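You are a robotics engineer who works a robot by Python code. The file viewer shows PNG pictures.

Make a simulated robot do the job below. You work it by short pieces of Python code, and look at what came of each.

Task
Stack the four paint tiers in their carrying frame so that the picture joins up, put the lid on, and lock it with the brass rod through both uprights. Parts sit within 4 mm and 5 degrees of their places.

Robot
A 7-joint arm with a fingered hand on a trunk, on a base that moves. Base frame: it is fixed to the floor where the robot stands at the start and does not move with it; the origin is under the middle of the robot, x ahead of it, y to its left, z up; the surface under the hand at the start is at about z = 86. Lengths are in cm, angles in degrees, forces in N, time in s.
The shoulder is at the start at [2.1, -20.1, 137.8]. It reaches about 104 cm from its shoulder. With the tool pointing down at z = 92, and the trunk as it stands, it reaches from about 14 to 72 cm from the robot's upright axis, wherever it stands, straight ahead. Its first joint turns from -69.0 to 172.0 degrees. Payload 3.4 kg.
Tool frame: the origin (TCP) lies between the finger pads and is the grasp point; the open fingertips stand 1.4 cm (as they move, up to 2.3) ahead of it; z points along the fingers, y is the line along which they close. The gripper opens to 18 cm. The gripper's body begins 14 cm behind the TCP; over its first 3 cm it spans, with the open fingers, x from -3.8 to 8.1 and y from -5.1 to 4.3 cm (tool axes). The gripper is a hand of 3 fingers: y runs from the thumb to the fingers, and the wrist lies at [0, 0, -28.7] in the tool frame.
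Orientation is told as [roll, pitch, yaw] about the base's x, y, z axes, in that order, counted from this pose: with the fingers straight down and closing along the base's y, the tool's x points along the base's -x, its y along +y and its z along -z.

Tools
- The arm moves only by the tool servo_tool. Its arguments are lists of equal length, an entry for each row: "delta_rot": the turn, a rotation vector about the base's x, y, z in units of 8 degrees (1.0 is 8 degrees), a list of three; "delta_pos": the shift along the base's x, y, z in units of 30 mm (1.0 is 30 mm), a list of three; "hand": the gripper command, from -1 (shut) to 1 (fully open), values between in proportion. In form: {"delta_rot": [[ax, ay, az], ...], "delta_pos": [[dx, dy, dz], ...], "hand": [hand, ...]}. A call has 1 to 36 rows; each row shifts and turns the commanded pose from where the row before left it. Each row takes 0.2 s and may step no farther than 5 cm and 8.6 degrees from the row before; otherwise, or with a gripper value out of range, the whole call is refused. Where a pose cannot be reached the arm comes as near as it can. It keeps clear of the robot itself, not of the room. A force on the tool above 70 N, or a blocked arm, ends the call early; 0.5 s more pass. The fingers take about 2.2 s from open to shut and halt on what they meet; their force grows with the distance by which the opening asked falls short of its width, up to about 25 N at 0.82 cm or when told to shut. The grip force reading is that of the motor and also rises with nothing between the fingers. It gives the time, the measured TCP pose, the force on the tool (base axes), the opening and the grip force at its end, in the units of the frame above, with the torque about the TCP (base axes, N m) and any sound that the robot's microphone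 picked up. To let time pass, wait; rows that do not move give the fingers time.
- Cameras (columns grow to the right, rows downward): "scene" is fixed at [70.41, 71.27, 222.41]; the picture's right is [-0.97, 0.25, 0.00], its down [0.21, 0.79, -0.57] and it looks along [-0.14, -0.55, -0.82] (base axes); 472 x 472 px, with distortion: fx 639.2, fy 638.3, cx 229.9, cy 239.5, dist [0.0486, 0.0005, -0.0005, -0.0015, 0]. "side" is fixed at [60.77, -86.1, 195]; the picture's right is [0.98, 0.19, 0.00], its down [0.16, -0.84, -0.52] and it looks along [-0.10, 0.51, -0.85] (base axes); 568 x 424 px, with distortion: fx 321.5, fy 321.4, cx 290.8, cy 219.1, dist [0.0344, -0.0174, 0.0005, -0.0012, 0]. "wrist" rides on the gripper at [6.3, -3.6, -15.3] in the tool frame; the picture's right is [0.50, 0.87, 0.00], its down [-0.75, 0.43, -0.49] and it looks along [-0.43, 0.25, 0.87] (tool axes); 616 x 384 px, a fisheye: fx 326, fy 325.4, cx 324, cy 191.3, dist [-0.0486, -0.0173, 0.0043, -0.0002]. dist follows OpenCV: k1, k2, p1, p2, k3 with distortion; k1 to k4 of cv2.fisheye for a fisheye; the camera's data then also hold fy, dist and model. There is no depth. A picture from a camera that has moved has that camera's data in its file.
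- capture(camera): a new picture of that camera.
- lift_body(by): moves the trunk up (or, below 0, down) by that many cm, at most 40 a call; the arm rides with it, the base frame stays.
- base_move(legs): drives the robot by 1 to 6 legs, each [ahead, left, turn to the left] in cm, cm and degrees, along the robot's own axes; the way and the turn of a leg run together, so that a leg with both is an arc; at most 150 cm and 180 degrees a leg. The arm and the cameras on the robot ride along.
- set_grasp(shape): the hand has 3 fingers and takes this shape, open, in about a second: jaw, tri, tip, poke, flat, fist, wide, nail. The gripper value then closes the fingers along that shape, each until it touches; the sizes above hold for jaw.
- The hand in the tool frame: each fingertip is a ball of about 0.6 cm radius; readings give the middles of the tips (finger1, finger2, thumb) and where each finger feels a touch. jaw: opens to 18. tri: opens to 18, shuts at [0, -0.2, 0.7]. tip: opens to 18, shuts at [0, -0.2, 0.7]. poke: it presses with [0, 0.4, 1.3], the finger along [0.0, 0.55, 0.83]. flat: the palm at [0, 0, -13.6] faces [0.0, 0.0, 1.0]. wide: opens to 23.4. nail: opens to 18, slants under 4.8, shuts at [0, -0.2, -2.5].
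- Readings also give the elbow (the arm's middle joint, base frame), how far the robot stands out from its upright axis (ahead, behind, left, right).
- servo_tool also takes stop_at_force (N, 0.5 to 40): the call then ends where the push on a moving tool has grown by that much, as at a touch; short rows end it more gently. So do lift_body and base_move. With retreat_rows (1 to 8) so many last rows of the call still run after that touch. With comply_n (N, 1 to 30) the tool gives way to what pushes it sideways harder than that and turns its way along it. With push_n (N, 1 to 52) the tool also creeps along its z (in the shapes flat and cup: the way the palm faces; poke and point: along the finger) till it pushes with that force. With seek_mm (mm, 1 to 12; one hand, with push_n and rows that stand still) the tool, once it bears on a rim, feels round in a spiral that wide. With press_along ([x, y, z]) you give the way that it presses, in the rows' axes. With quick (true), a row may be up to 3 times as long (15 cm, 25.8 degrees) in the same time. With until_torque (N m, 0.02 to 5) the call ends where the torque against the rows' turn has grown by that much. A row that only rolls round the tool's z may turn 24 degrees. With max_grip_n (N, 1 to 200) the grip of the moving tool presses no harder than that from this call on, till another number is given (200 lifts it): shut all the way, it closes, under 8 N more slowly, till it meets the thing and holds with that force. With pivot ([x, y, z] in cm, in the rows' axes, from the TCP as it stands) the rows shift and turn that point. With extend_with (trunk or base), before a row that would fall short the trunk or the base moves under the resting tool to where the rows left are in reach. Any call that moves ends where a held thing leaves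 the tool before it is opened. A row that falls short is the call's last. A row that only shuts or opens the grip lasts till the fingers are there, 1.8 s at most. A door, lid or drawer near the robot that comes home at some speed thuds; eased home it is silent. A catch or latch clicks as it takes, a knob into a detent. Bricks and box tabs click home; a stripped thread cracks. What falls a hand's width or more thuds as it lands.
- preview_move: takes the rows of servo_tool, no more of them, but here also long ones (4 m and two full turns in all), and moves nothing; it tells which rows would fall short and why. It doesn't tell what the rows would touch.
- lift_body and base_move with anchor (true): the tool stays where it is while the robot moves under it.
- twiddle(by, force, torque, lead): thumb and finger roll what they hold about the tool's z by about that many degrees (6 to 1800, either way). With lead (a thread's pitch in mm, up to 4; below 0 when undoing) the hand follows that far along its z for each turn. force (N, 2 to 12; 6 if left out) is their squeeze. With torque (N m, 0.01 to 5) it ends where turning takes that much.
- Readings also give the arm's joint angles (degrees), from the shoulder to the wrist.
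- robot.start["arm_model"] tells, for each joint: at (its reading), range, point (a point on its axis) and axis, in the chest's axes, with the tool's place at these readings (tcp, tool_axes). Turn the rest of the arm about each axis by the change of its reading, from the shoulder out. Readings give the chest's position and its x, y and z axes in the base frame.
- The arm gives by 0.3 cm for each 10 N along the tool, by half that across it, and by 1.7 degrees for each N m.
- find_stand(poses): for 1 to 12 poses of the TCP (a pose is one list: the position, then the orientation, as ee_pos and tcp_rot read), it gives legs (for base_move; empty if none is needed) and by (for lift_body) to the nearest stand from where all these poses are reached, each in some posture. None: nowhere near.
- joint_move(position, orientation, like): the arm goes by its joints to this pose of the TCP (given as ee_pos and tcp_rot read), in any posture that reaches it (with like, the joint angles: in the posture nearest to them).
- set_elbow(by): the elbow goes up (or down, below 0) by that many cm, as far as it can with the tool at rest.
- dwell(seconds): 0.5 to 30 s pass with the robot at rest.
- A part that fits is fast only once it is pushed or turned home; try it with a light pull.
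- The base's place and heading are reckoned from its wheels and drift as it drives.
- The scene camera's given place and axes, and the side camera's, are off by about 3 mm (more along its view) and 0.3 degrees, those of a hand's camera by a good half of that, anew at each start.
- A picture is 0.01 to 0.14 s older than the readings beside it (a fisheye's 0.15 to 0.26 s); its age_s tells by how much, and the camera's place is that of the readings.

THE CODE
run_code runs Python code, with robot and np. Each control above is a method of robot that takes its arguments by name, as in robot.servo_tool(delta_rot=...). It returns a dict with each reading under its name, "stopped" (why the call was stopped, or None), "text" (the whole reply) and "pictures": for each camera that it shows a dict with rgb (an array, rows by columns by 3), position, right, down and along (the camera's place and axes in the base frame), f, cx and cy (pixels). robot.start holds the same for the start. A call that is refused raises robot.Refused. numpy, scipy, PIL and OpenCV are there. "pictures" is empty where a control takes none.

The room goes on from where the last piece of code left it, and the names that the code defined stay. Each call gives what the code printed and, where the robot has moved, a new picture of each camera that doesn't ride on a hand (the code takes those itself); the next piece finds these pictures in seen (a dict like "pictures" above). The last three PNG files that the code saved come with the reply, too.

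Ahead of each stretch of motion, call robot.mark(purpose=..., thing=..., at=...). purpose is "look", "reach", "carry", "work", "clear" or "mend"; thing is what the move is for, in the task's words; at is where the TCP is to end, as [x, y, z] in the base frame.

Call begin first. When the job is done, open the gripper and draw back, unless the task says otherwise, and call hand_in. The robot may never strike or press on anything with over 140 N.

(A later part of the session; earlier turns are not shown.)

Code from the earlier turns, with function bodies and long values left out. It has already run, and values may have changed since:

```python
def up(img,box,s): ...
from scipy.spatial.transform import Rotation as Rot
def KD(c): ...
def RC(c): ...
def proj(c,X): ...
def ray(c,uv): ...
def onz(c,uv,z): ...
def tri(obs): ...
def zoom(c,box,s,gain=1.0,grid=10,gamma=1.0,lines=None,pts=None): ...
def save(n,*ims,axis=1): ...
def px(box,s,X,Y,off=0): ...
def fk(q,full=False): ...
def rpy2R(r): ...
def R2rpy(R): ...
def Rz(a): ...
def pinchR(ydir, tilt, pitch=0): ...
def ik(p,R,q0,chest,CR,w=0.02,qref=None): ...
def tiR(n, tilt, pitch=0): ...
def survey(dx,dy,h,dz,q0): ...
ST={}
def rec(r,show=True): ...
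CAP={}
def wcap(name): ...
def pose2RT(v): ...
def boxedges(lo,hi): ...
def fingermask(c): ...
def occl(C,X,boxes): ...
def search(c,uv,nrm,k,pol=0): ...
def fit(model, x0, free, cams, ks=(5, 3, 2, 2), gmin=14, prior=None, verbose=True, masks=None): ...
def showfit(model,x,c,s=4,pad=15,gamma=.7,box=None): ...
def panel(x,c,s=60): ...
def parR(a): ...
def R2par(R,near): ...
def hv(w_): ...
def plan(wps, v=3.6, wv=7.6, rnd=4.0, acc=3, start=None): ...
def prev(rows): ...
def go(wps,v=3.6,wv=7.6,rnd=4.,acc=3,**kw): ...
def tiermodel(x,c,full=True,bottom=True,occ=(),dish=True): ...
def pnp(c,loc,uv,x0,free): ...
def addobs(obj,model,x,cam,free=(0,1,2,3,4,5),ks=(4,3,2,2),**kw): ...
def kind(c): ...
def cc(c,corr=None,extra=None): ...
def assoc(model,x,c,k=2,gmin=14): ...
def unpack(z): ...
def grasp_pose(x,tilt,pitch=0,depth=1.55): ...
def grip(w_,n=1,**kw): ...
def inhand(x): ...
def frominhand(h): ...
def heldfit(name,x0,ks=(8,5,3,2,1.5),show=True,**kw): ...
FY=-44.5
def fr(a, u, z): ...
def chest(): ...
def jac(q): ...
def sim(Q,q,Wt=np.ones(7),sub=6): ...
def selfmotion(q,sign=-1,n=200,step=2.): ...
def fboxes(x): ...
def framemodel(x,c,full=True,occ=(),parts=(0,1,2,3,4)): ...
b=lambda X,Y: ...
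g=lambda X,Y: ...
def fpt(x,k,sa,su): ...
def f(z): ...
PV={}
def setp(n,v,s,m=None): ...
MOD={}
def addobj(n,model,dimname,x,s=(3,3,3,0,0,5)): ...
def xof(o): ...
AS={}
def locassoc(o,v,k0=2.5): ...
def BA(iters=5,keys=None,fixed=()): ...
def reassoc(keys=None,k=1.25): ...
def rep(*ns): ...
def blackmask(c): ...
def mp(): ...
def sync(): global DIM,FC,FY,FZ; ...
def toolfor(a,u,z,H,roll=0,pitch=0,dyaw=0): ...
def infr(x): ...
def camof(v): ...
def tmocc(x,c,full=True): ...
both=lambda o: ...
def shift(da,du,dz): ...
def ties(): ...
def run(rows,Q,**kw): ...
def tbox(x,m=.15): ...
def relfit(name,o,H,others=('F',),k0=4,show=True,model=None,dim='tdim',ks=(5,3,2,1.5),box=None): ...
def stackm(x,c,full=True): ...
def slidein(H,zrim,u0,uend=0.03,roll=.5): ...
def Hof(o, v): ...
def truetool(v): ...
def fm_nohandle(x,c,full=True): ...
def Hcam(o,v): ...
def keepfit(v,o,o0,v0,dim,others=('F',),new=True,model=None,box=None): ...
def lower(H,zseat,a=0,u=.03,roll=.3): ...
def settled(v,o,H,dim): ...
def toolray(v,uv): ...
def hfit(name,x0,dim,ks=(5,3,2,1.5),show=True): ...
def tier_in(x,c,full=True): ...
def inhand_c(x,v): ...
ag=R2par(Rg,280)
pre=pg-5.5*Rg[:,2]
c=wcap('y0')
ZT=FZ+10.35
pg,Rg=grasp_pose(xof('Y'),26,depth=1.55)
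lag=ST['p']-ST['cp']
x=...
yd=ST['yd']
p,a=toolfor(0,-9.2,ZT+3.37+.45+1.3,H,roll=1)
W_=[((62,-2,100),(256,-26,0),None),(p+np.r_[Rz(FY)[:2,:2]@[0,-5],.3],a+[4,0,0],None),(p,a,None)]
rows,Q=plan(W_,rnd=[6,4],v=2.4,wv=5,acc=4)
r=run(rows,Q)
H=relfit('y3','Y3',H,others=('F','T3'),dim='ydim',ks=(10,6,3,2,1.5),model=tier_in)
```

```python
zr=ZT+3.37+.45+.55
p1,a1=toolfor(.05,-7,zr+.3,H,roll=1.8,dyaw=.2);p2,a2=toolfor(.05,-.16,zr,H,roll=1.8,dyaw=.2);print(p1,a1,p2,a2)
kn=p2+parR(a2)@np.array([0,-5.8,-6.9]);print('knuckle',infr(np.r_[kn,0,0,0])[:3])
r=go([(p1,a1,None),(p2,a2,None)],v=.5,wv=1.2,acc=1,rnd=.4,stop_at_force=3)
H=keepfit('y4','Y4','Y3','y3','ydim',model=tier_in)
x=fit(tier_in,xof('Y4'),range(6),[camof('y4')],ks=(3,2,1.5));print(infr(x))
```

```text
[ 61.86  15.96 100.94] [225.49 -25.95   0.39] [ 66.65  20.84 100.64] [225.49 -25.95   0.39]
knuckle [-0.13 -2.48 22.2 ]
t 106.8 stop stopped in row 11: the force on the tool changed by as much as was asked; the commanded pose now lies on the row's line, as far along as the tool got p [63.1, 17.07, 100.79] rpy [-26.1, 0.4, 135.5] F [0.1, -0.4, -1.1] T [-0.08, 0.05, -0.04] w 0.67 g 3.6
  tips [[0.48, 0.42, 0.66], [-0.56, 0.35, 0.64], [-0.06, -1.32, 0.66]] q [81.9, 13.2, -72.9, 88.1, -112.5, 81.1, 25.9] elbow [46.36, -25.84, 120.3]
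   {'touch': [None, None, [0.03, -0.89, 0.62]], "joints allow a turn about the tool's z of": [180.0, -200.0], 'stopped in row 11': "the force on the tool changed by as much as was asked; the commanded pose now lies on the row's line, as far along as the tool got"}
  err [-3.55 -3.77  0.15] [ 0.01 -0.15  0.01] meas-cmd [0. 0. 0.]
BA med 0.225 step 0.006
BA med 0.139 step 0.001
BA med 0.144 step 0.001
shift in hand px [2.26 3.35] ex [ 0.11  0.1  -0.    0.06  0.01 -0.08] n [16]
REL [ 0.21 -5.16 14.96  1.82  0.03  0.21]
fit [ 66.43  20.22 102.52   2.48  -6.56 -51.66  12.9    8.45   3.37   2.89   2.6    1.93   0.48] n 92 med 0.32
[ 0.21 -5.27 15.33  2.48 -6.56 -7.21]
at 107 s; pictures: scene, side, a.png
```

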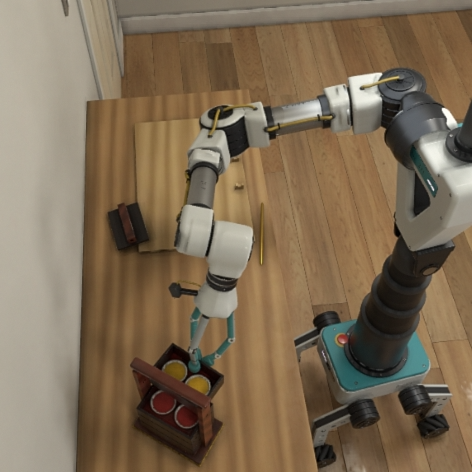

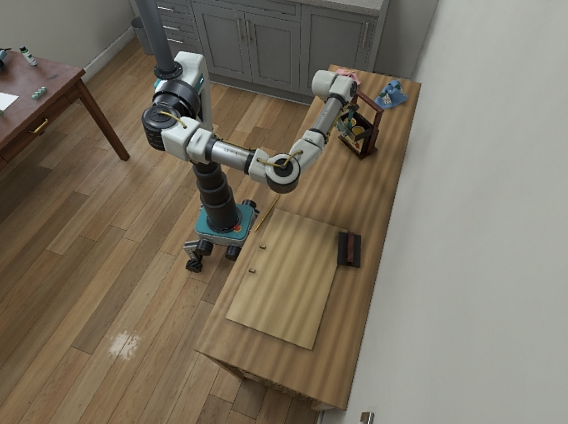

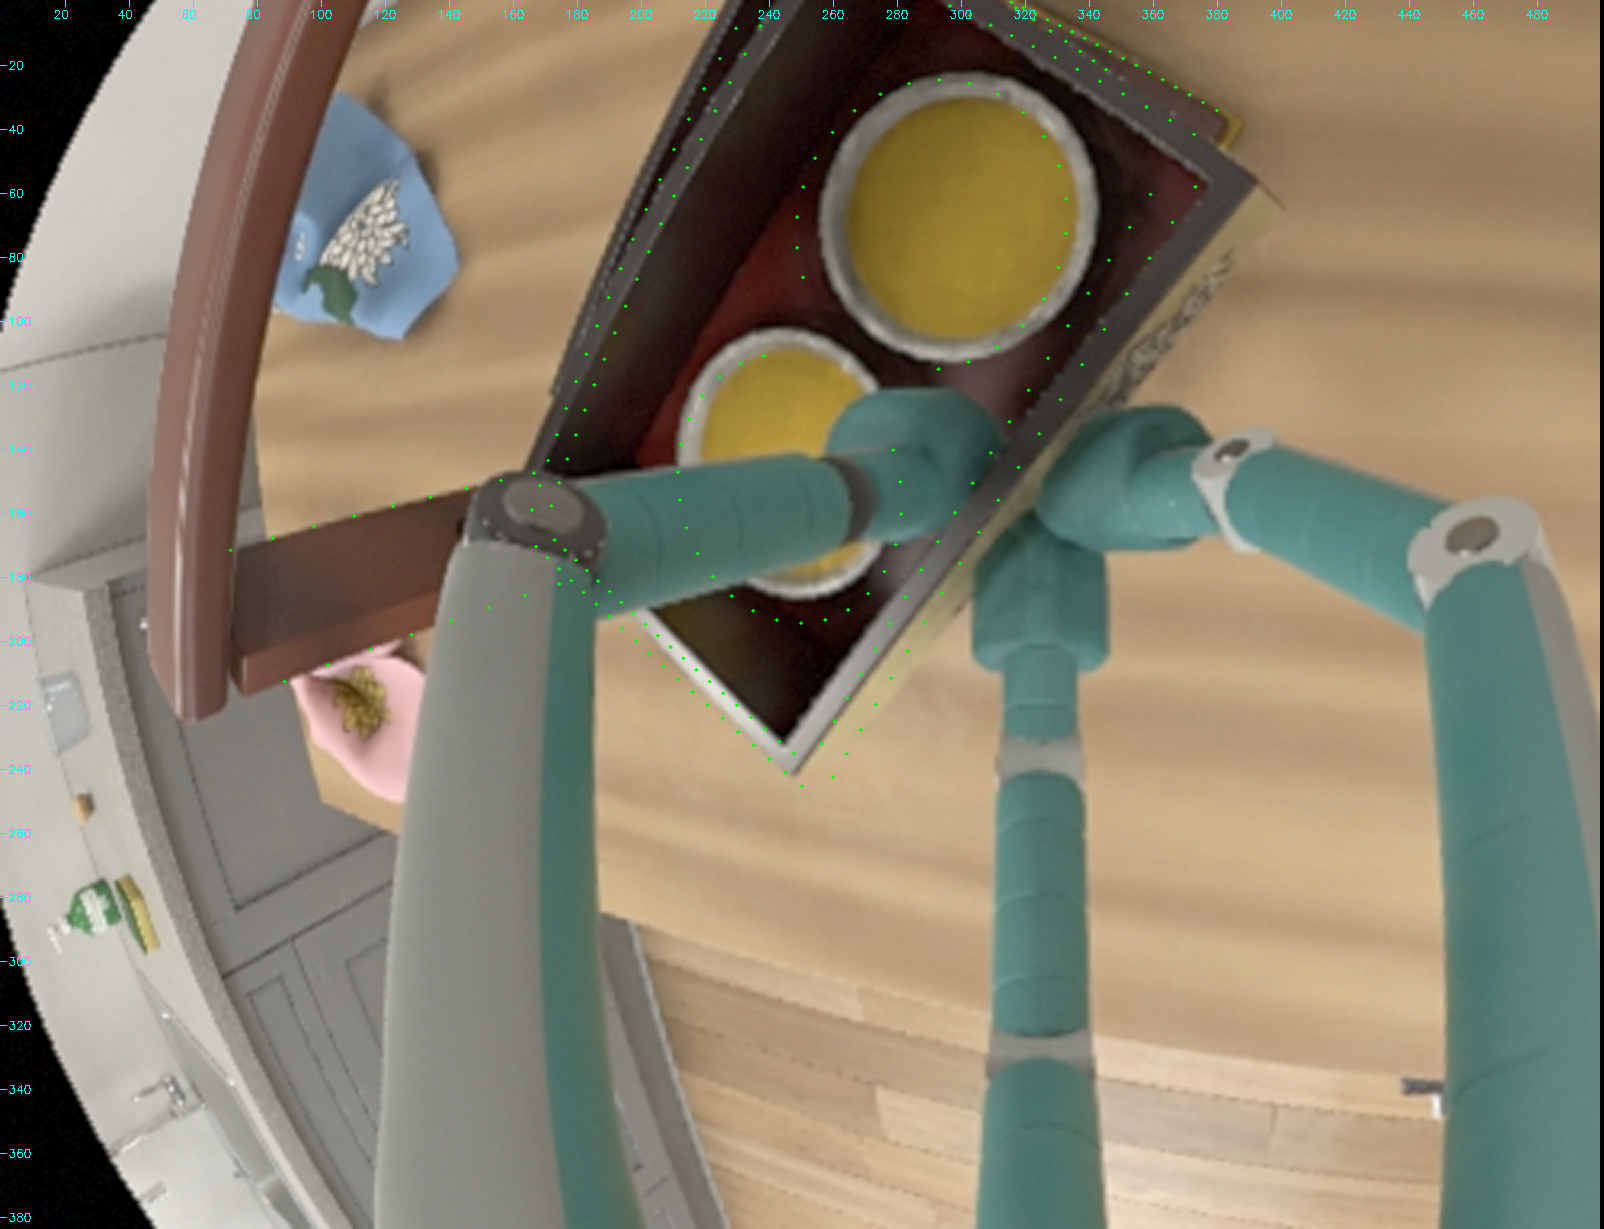

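```python
c=camof('y4');g=lambda X,Y:px((0,0),3.2,X,Y);d=PV['ydim']
x,e=pnp(c,[[d[0]/2,-d[1]/2,0],[-d[0]/2,-d[1]/2,0],[d[3],0,-d[5]],[d[0]/2,-d[1]/2,-d[2]],[d[0]/2-d[6],-d[1]/2+d[6],0],[-d[3],0,-d[5]]],np.array([g(1257,183),g(795,777),g(959,217),g(1285,210),g(1211,187),g(790,462)]),xof('Y4'),list(range(6)));print(infr(x),e)
x=fit(tier_in,x,range(6),[c],ks=(3,2,1.5));print(infr(x))
R,t=pose2RT(x)
for sx in(1,-1):
    for z in(0,-3.37): print(sx,z,infr(np.r_[t+R@[sx*6.45,4.22,z],0,0,0])[:3])
print('tips',((ST['p']+CAP['y4']['tips']@ST['R'].T-t)@R).round(2).tolist())
save('a.png',showfit(tier_in,x,c,4))
s=dict(seen['scene']);CAP['Sy4']=s
save('b.png',showfit(lambda _,c:[np.concatenate(k) for k in zip(framemodel(xof('F'),c),tiermodel(x,c))],None,camof('Sy4'),8,box=(120,335,240,472)))
```

```text
[ 0.57 -5.12 14.54  0.71  1.34 -5.49] [ 0.23 -0.45  0.44 -1.2  -0.82  0.03  0.77  0.8  -0.06 -0.19 -0.55  1.05]
fit [ 66.75  19.98 102.15   2.02   1.15 -49.95  12.9    8.45   3.37   2.89   2.6    1.93   0.48] n 97 med 0.22
[ 0.6  -5.22 14.97  2.02  1.15 -5.5 ]
1 0 [ 7.43 -1.64 14.99]
1 -3.37 [ 7.37 -1.52 11.62]
-1 0 [-5.41 -0.41 15.24]
-1 -3.37 [-5.47 -0.28 11.88]
tips [[0.41, -4.77, -1.96], [-0.63, -4.82, -1.94], [-0.29, -3.24, -1.27]]
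at 107 s; pictures: a.png, b.png
```

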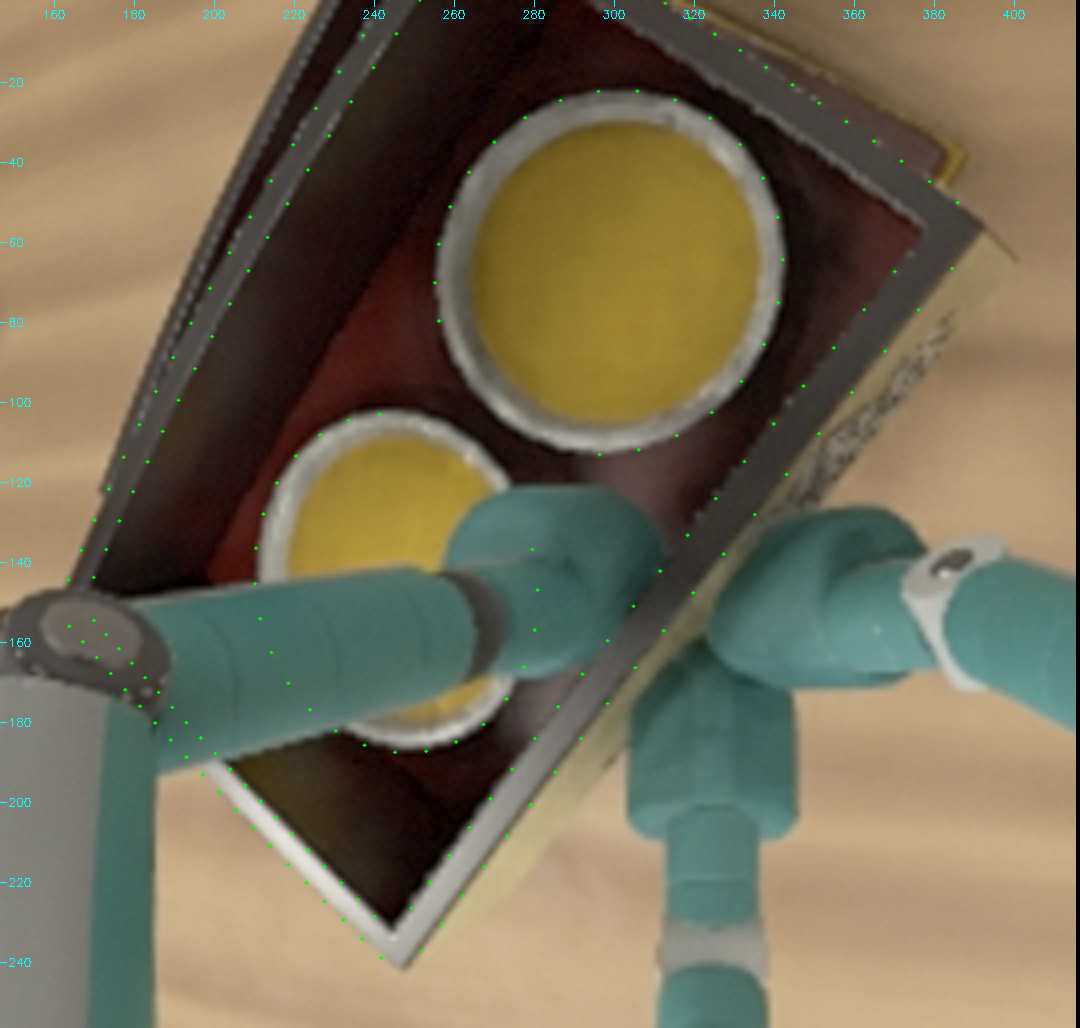

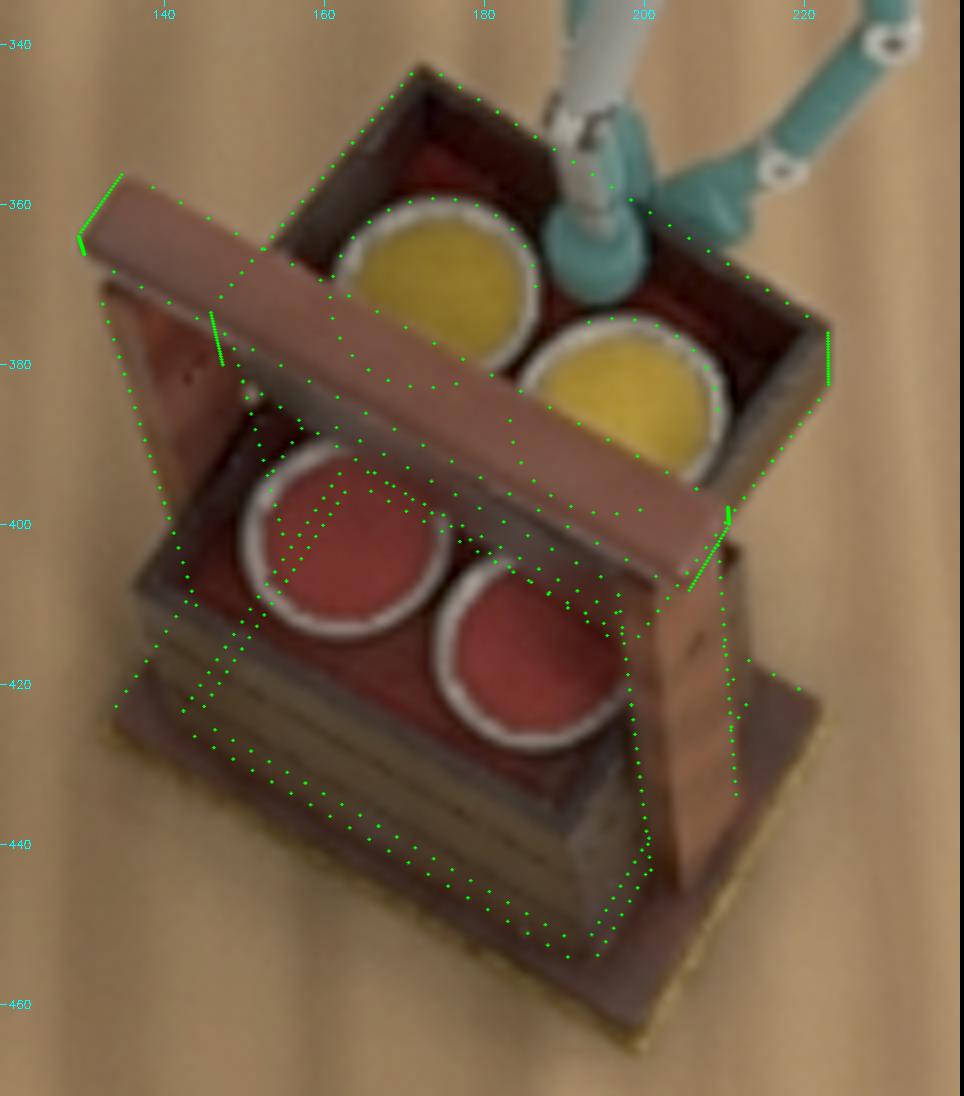

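```python
H=inhand(x)
robot.mark(purpose='mend',thing='yellow paint tier: back off the upright and square it',at=list(map(float,shift(-.2,-1.3,0))))
r=go([(shift(-.2,-1.3,0),None,None)],v=.4,acc=1)
c=wcap('y5');m,g_=blackmask(c);c['xm']=m|g_
res=[]
for fr_ in(0,.33,.66,1):
    H0=Hcam('Y3','y3');k=cc(c);xa=np.r_[k['position']+RC(k).T@H0[1],Rot.from_matrix(RC(k).T@H0[0]).as_euler('xyz',degrees=True)];xb=frominhand(H)
    x=fit(tier_in,np.r_[xa*fr_+xb*(1-fr_),PV['ydim']],range(6),[k],ks=(5,3,2,1.5));idx,q,n=assoc(tier_in,x,k,2);res.append(((abs(((proj(k,tier_in(x,k,False)[0][idx])-q)*n).sum(1))<.5).sum(),x))
x=max(res,key=lambda t:t[0])[1];print([t[0] for t in res])
H=relfit('y5','Y5',inhand(x),others=('F','T3'),dim='ydim',ks=(2,1.5),model=tier_in)
```

```text
t 108.3 stop None p [61.95, 16.31, 100.94] rpy [-26.1, 0.4, 135.5] F [-0.7, 0.5, -0.5] T [-0.06, 0.07, 0.0] w 0.66 g 4.6
  tips [[0.48, 0.42, 0.66], [-0.55, 0.41, 0.74], [-0.06, -1.32, 0.66]] q [81.7, 14.6, -72.9, 91.1, -112.4, 81.7, 27.4] elbow [46.1, -26.86, 119.85]
   {'touch': [None, None, [0.05, -0.9, 0.5]], "joints allow a turn about the tool's z of": [170.0, -200.0]}
  err [-0.1   0.03  0.15] [0. 0. 0.] meas-cmd [-0.1   0.03  0.15]
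fit [ 65.52  19.27 102.27   1.7    0.94 -48.22  12.9    8.45   3.37   2.89   2.6    1.93   0.48] n 83 med 0.23
fit [ 65.53  19.27 102.25   1.79   0.9  -48.22  12.9    8.45   3.37   2.89   2.6    1.93   0.48] n 83 med 0.23
fit [ 65.53  19.27 102.25   1.79   0.9  -48.22  12.9    8.45   3.37   2.89   2.6    1.93   0.48] n 83 med 0.23
fit [ 65.52  19.26 102.28   1.67   0.93 -48.22  12.9    8.45   3.37   2.89   2.6    1.93   0.48] n 84 med 0.25
[np.int64(65), np.int64(63), np.int64(64), np.int64(65)]
BA med 0.266 step 0.016
BA med 0.171 step 0.005
BA med 0.164 step 0.004
tips [[0.29, -4.79, -1.98], [-0.73, -4.81, -2.07], [-0.36, -3.24, -1.28]]
n [86, 20, 38] ex [ 0.05  0.    0.01 -0.05 -0.07  0.02] [0.03 0.05 0.04 0.08 0.07 0.08]
REL [ 0.27 -6.55 15.11  1.69  0.7  -3.78]
at 108 s; pictures: scene, side, a.png
```

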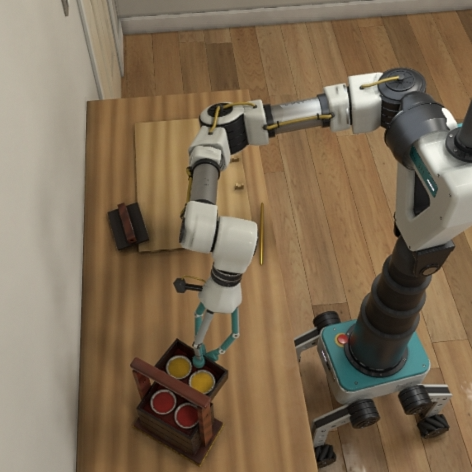

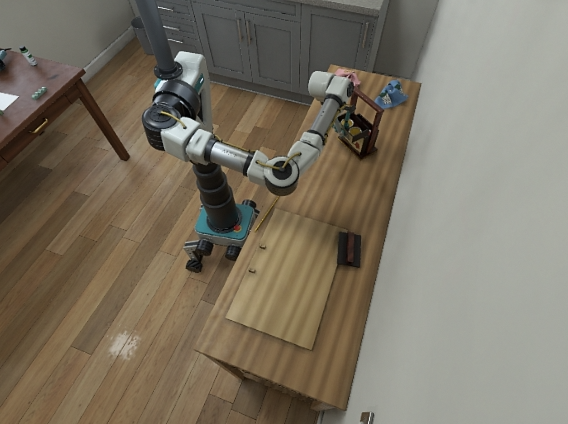

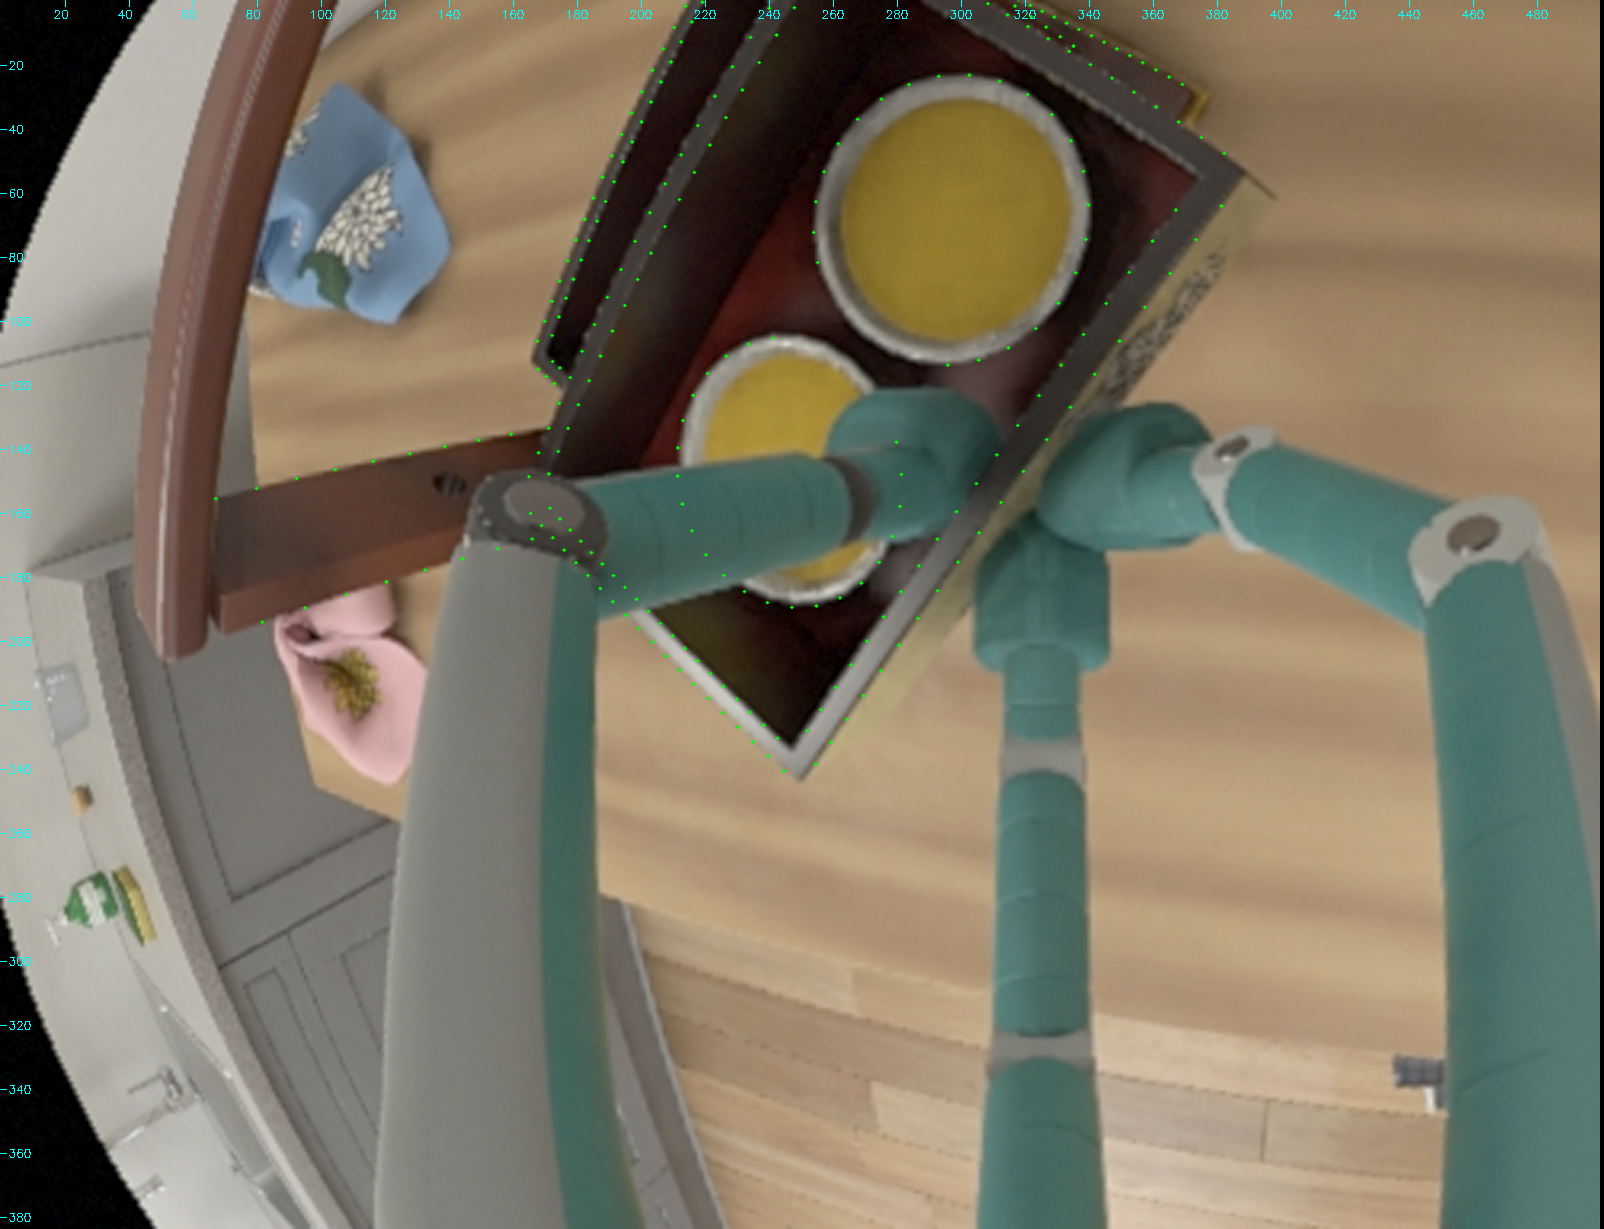

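```python
p1,a1=toolfor(0,-6.1,zr+.15,H,roll=1.8,dyaw=-.2);print(p1,a1)
r=go([(p1,a1,None)],v=.25,wv=1.2,acc=1)
H=relfit('y6','Y6',H,others=('F','T3'),dim='ydim',ks=(4,3,2,1.5),model=tier_in)
def corners(o):
    R,t=pose2RT(PV[o]);d=PV[MOD[o][1]]
    print([infr(np.r_[t+R@[sx*d[0]/2,d[1]/2,z],0,0,0])[:2].round(2).tolist() for sx in(1,-1) for z in(0,-d[2])])
corners('Y6')
```

```text
[ 62.28  16.59 100.69] [229.08 -26.17   1.1 ]
t 109.6 stop None p [62.29, 16.63, 100.56] rpy [-25.8, 1.3, 139.1] F [0.2, 0.3, -1.8] T [-0.05, 0.05, -0.05] w 0.66 g 4.5
  tips [[0.48, 0.42, 0.66], [-0.55, 0.41, 0.74], [-0.06, -1.32, 0.66]] q [81.6, 14.2, -73.2, 89.6, -111.6, 80.8, 22.9] elbow [46.21, -26.59, 119.9]
   {'touch': [None, None, [0.05, -0.92, 0.56]], "joints allow a turn about the tool's z of": [180.0, -190.0]}
  err [ 0.01  0.04 -0.13] [0.02 0.37 0.2 ] meas-cmd [-0.08  0.06  0.02]
BA med 0.299 step 0.017
BA med 0.18 step 0.002
BA med 0.185 step 0.001
tips [[0.29, -4.72, -1.86], [-0.74, -4.75, -1.94], [-0.37, -3.17, -1.15]]
n [89, 22, 39] ex [ 0.12 -0.09  0.06 -0.01 -0.05 -0.11] [0.03 0.05 0.04 0.08 0.06 0.08]
REL [ 0.   -6.12 14.59  1.57 -0.35 -0.49]
[[6.49, -1.96], [6.51, -1.86], [-6.41, -1.85], [-6.39, -1.76]]
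at 110 s; pictures: scene, side, a.png
```

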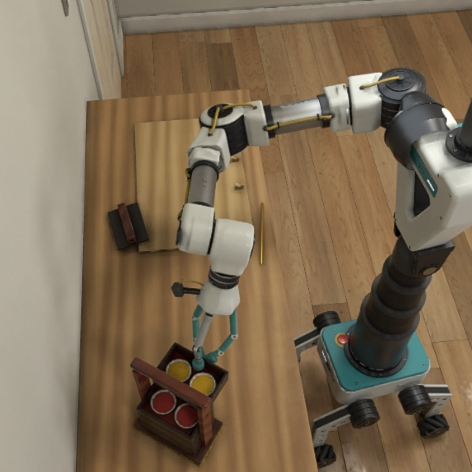

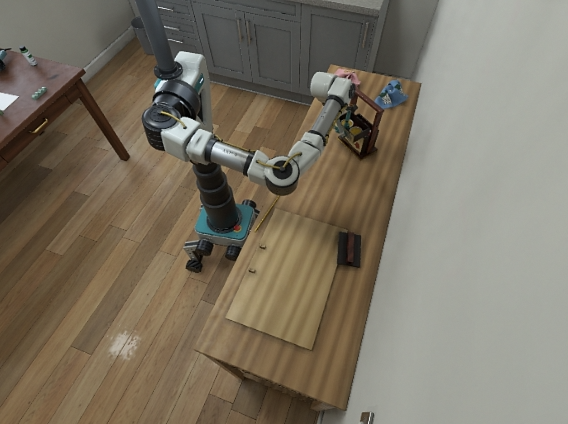

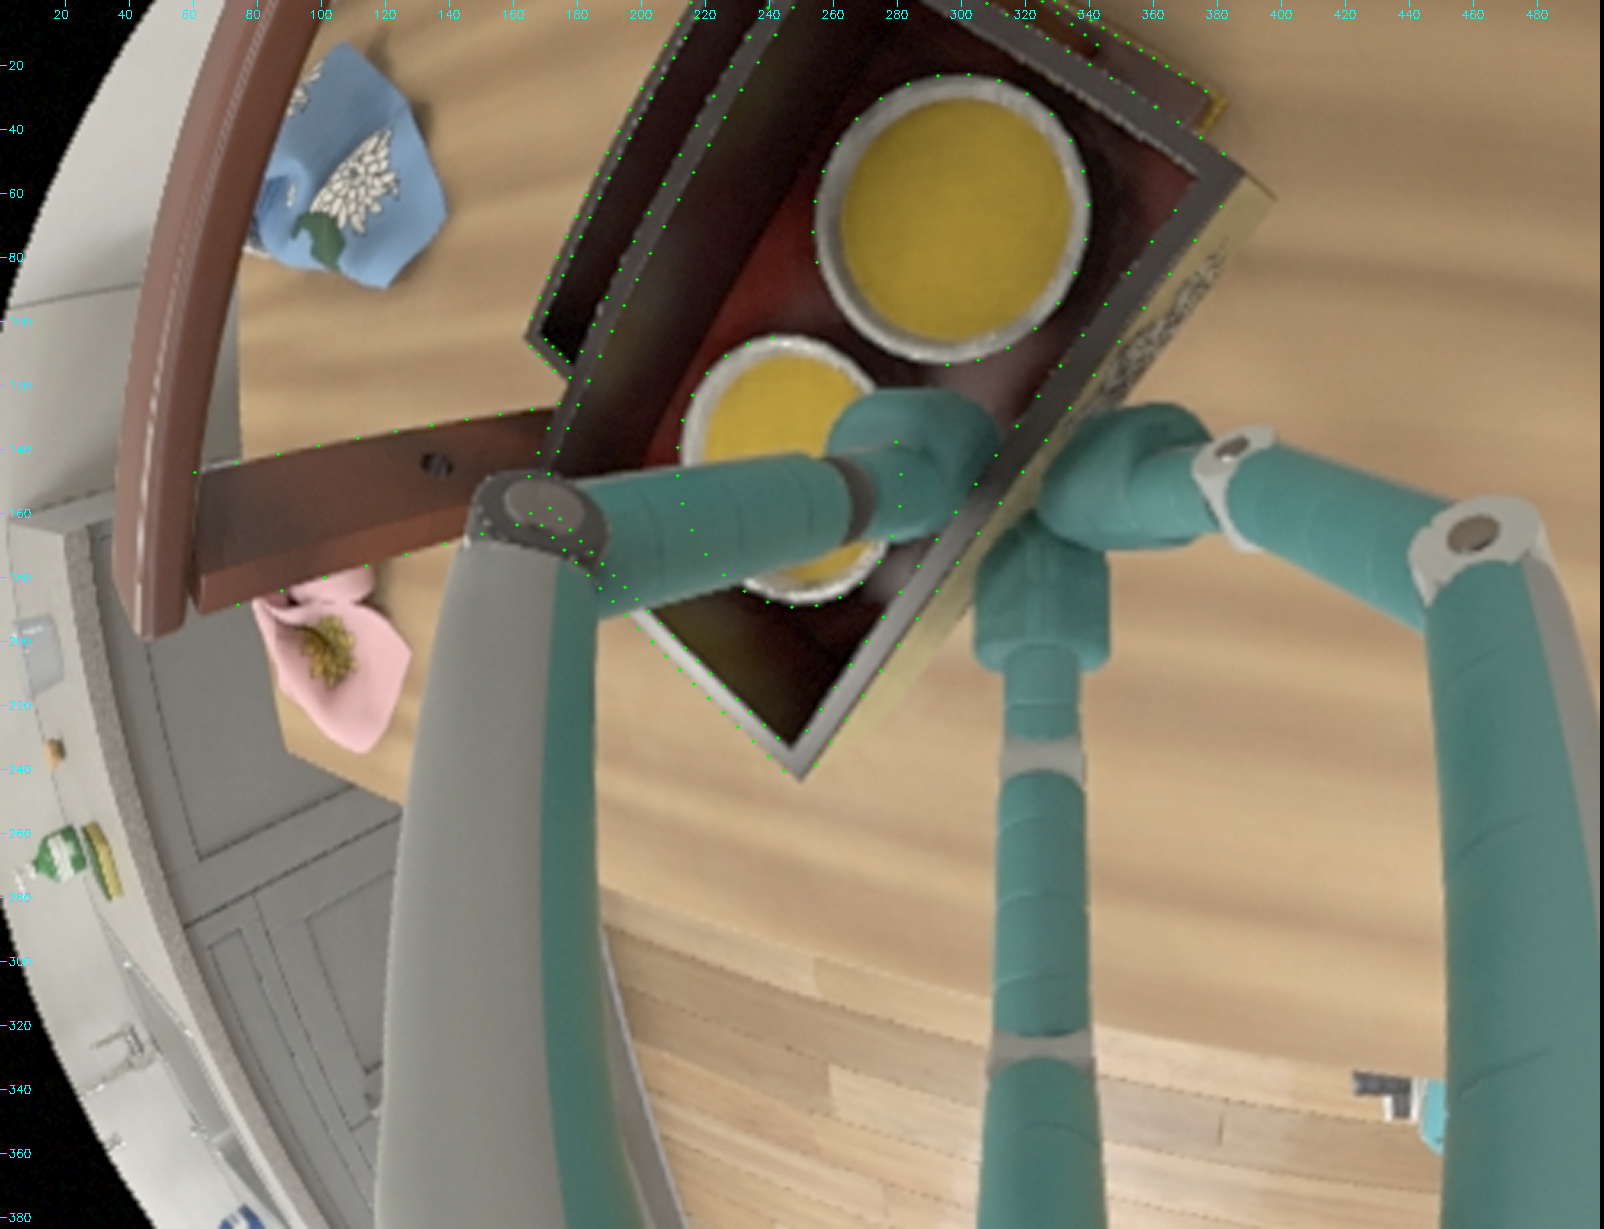

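```python
robot.mark(purpose='carry',thing='yellow paint tier onto the red one in the frame',at=list(map(float,fr(0,-4.6,100))))
p1,a1=toolfor(-.03,-5.6,FZ+14.65,H,roll=1.8,dyaw=0);p2,a2=toolfor(0.02,-.18,FZ+14.6,H,roll=1.8,dyaw=.1);print(p1,a1,p2,a2)
r=go([(p1,a1,None),(p2,a2,None)],v=.45,wv=1.2,acc=2,rnd=.2,stop_at_force=3)
H=keepfit('y7','Y7','Y6','y6','ydim',model=tier_in)
x=fit(tier_in,xof('Y7'),range(6),[camof('y7')],ks=(3,2,1.5));print(infr(x))
```

```text
[ 62.66  17.01 100.6 ] [229.58 -26.05   0.96] [ 66.49  20.84 100.55] [229.68 -26.05   0.96]
t 113.2 stop None p [66.5, 20.78, 100.65] rpy [-26.2, 0.8, 139.6] F [-0.6, -0.8, -1.3] T [-0.08, 0.05, 0.02] w 0.66 g 4.9
  tips [[0.48, 0.41, 0.75], [-0.55, 0.41, 0.74], [-0.06, -1.32, 0.66]] q [82.5, 7.2, -72.9, 76.3, -111.4, 78.3, 16.4] elbow [46.49, -21.71, 120.12]
   {'touch': [None, None, [-0.02, -0.93, 0.65]], "joints allow a turn about the tool's z of": [180.0, -190.0]}
  err [ 0.01 -0.06  0.1 ] [-0.08 -0.15 -0.16] meas-cmd [-0.08  0.01  0.11]
BA med 0.33 step 0.02
BA med 0.184 step 0.003
BA med 0.207 step 0.0
shift in hand px [0.26 0.63] ex [-0.14 -0.05 -0.02 -0.03  0.12 -0.03] n [33]
REL [-0.06 -0.39 14.7   1.7   0.16  0.06]
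fit [ 69.65  23.89 101.89   1.73   0.39 -43.99  12.9    8.45   3.37   2.89   2.6    1.93   0.48] n 109 med 0.19
[-0.06 -0.4  14.7   1.73  0.39  0.46]
at 113 s; pictures: scene, side, a.png
```

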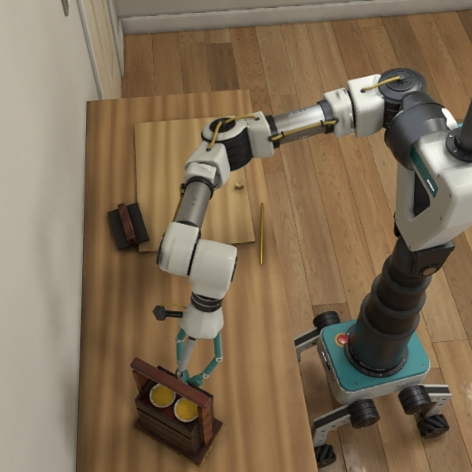

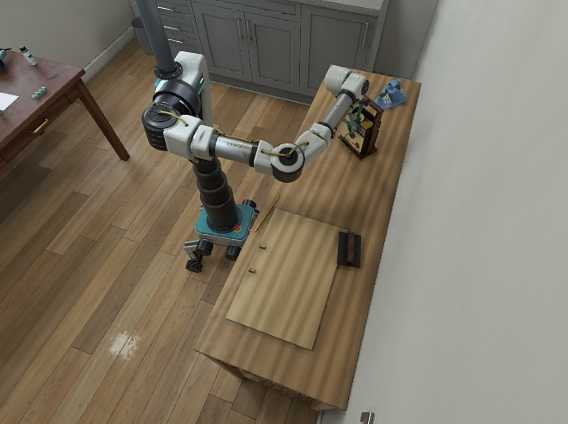

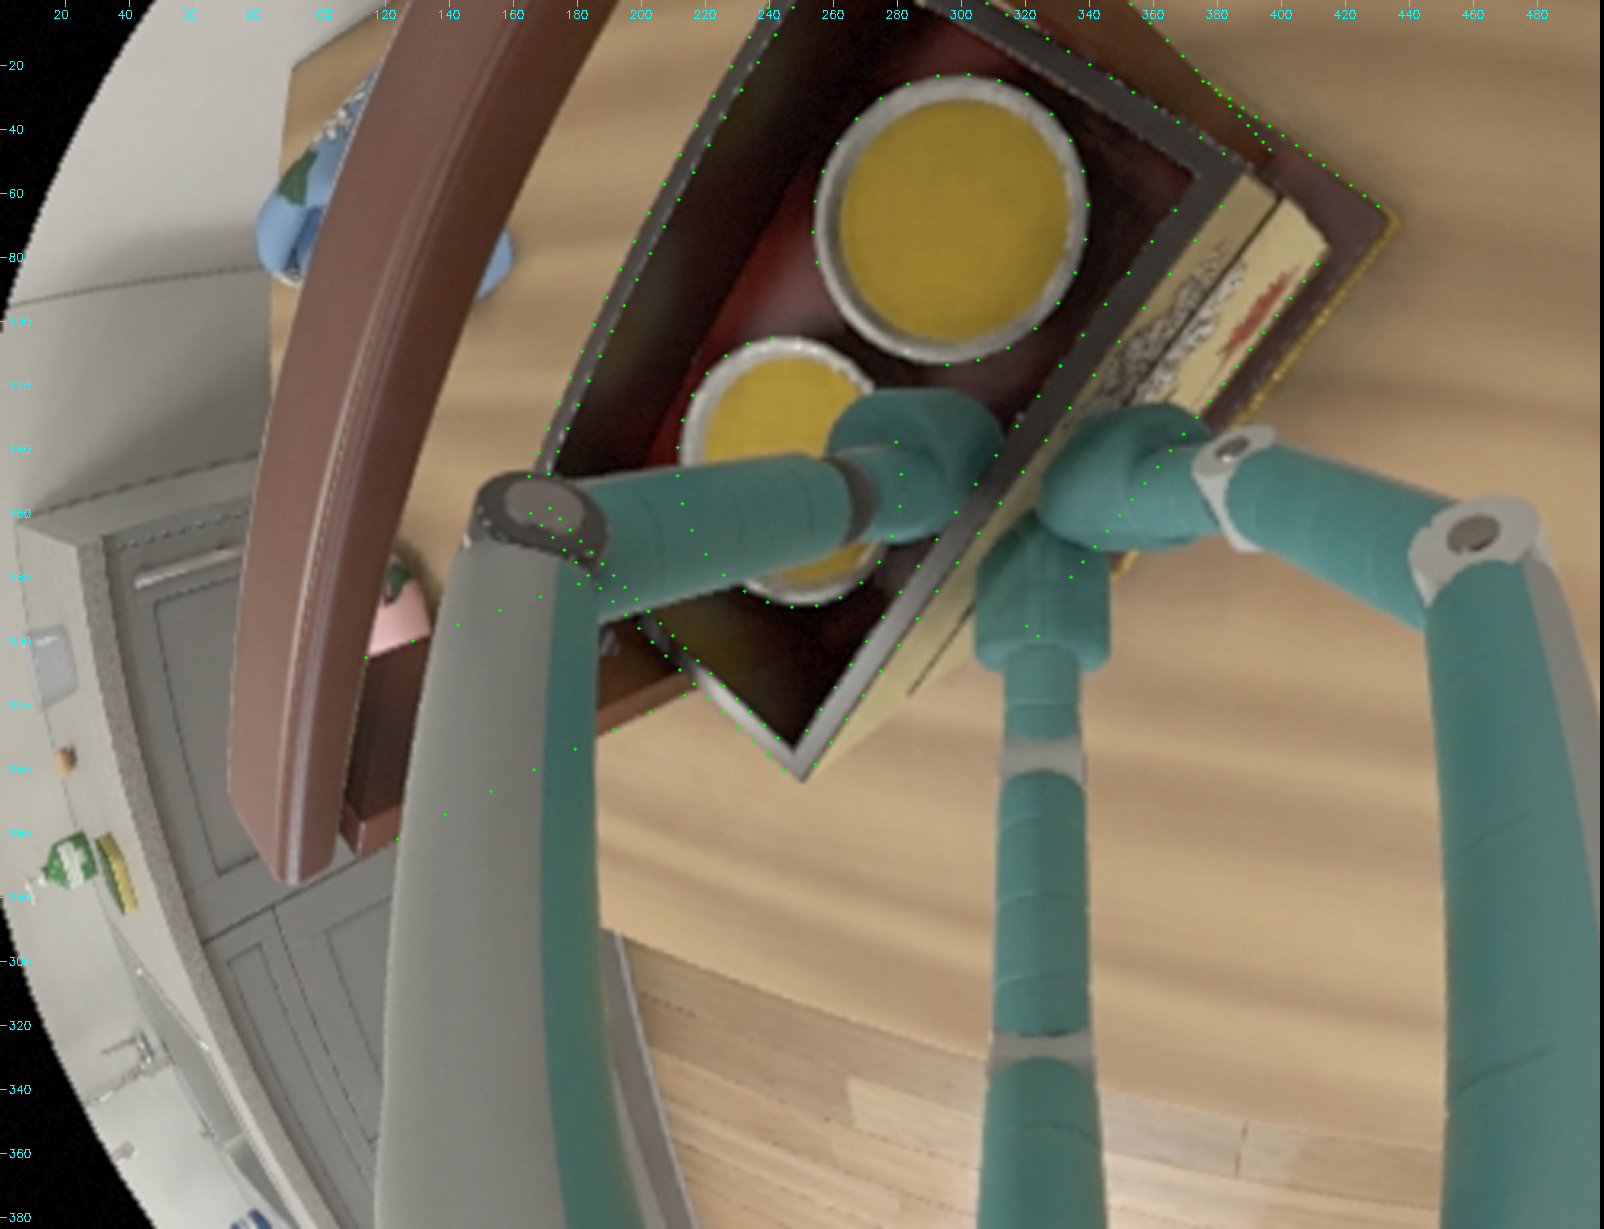

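```python
a=R2par(ST['R'],ST['yd'])+[0,.4,0]
r=go([(shift(.09,.06,-.3),a,None),(shift(.09,.06,-1.35),a,None)],v=.17,acc=0,rnd=.05,stop_at_force=2.2)
H=keepfit('y8','Y8','Y6','y6','ydim',model=tier_in)
x=fit(tier_in,xof('Y8'),range(6),[camof('y8')],ks=(5,3,2,1.5));print(infr(x))
```

```text
t 115.3 stop stopped in row 8: the force on the tool changed by as much as was asked; the commanded pose now lies on the row's line, as far along as the tool got p [66.71, 20.71, 99.86] rpy [-26.2, 0.8, 139.6] F [-0.1, 0.0, 0.2] T [-0.03, 0.03, 0.02] w 0.66 g 4.9
  tips [[0.48, 0.41, 0.75], [-0.38, 0.3, 0.67], [-0.06, -1.32, 0.66]] q [81.9, 7.3, -73.3, 76.2, -111.8, 77.6, 16.2] elbow [46.54, -22.0, 120.02]
   {'touch': [None, None, [-0.01, -0.86, 0.58]], "joints allow a turn about the tool's z of": [180.0, -190.0], 'stopped in row 8': "the force on the tool changed by as much as was asked; the commanded pose now lies on the row's line, as far along as the tool got"}
  err [ 0.1  -0.05  0.56] [ 0.  -0.4  0. ] meas-cmd [0. 0. 0.]
BA med 0.451 step 0.018
BA med 0.469 step 0.005
BA med 0.427 step 0.003
shift in hand px [0.72 1.13] ex [ 0.04 -0.09 -0.01  0.05 -0.04 -0.  ] n [44]
REL [ 0.08 -0.23 13.91  1.9   0.11  0.11]
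fit [ 69.9   23.9  101.16   2.15   0.73 -44.08  12.9    8.45   3.37   2.89   2.6    1.93   0.48] n 109 med 0.18
[ 0.11 -0.21 13.97  2.15  0.73  0.37]
at 115 s; pictures: scene, side, a.png
```

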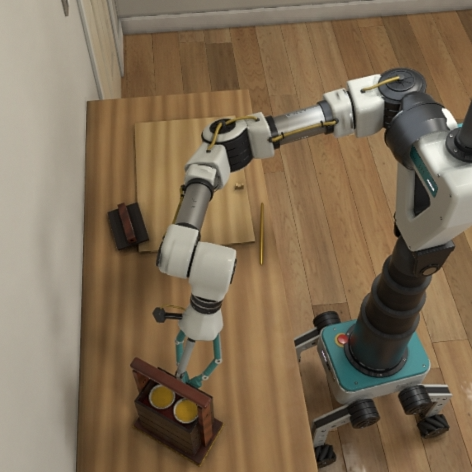

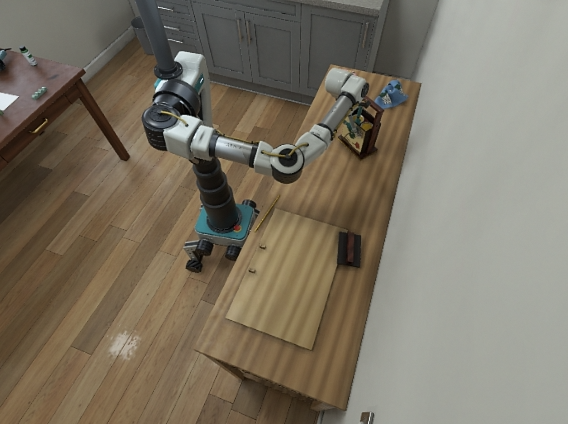

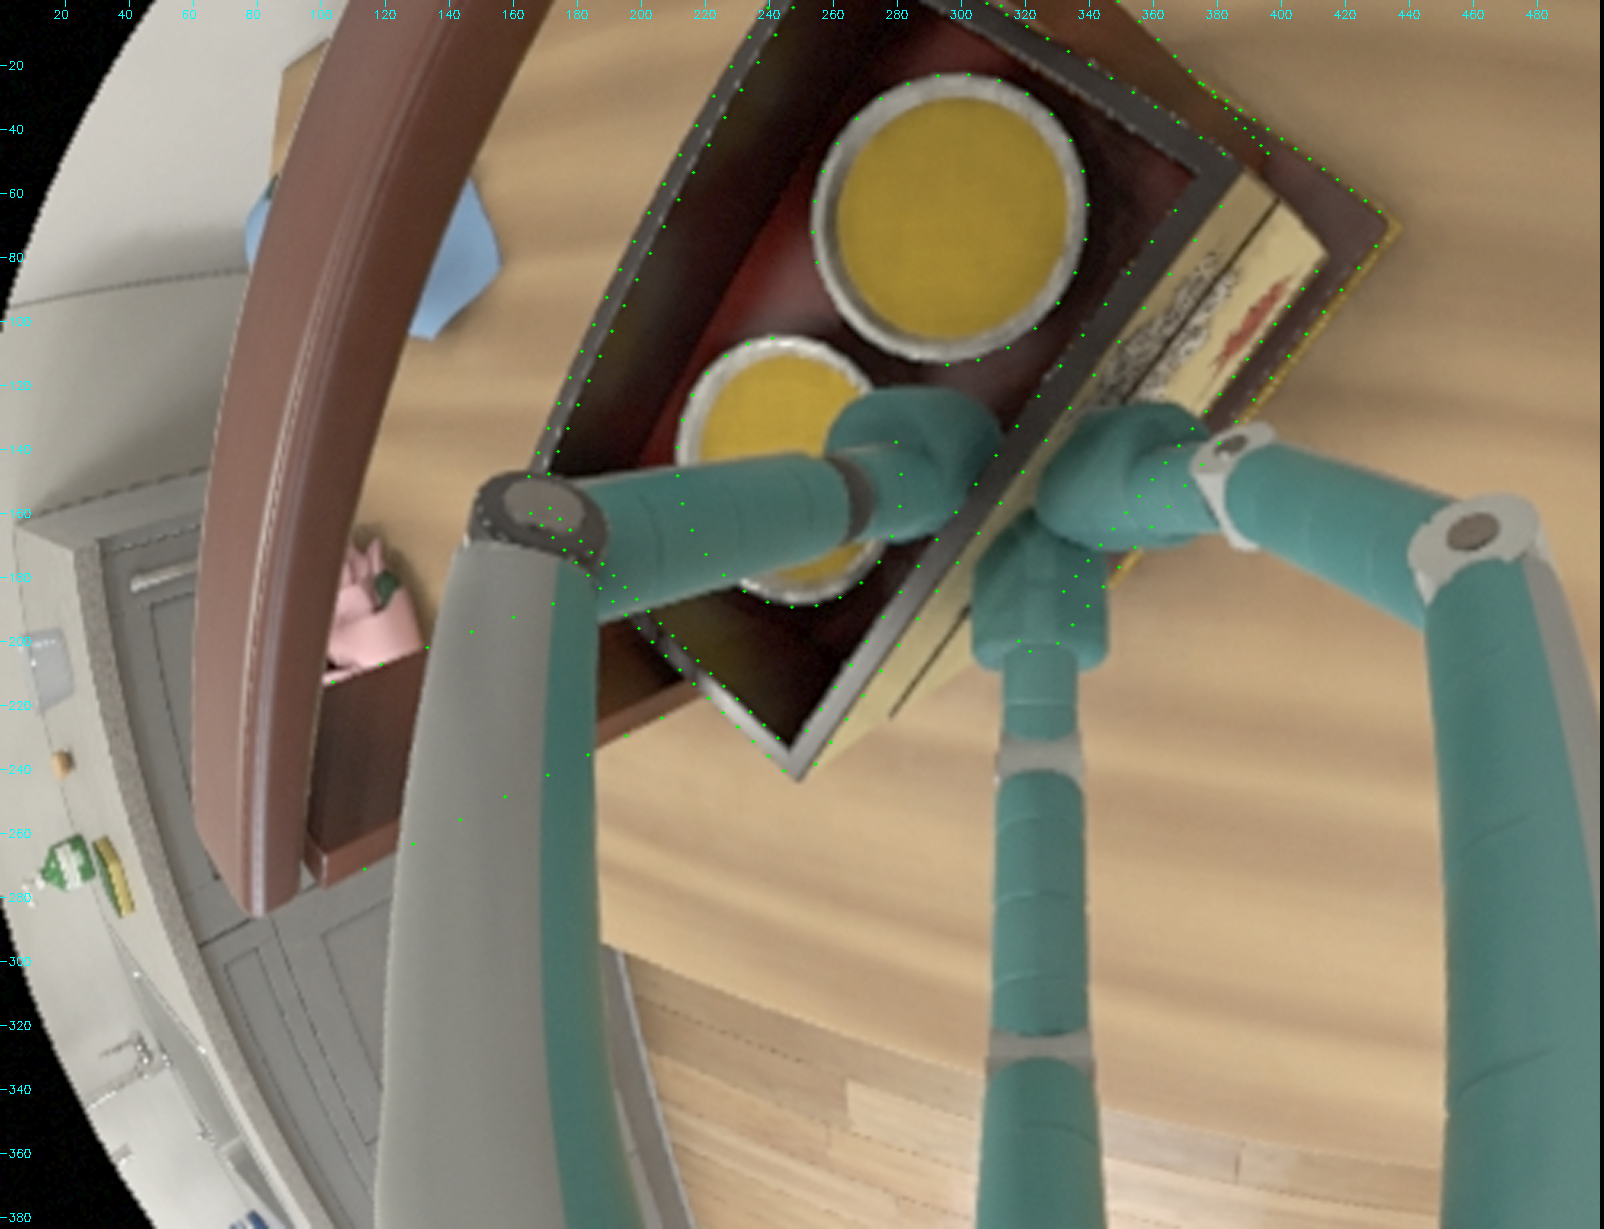

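```python
robot.mark(purpose='clear',thing='yellow paint tier',at=list(map(float,fr(0,-13,103))))
r=grip(2.5)
H=inhand(x)
H=settled('y9','T4',H,'ydim')
```

```text
t 116.5 stop None p [66.69, 20.68, 99.86] rpy [-25.6, 1.0, 139.6] F [0.0, -0.2, -0.5] T [0.04, 0.01, 0.02] w 2.39 g 0.0
  tips [[1.51, 0.92, 0.75], [-1.59, 1.02, 0.71], [-0.02, -1.79, 0.84]] q [82.1, 7.0, -73.4, 75.8, -111.6, 78.0, 16.1] elbow [46.91, -21.76, 120.08]
   {'mean force': [-0.08, -0.19, -0.16], "joints allow a turn about the tool's z of": [180.0, -190.0]}
BA med 0.257 step 0.028
BA med 0.222 step 0.003
BA med 0.222 step 0.001
tips [[1.54, -4.95, -2.3], [-1.54, -5.25, -2.4], [-0.17, -2.57, -1.24]]
n [110, 52] ex [-0.07 -0.08  0.02  0.09 -0.04  0.06] [0.03 0.03 0.08 0.07 0.06 0.08]
REL [ 0.07 -0.21 13.91 -0.38  0.66  0.46]
at 117 s; pictures: scene, side, a.png, b.png
```

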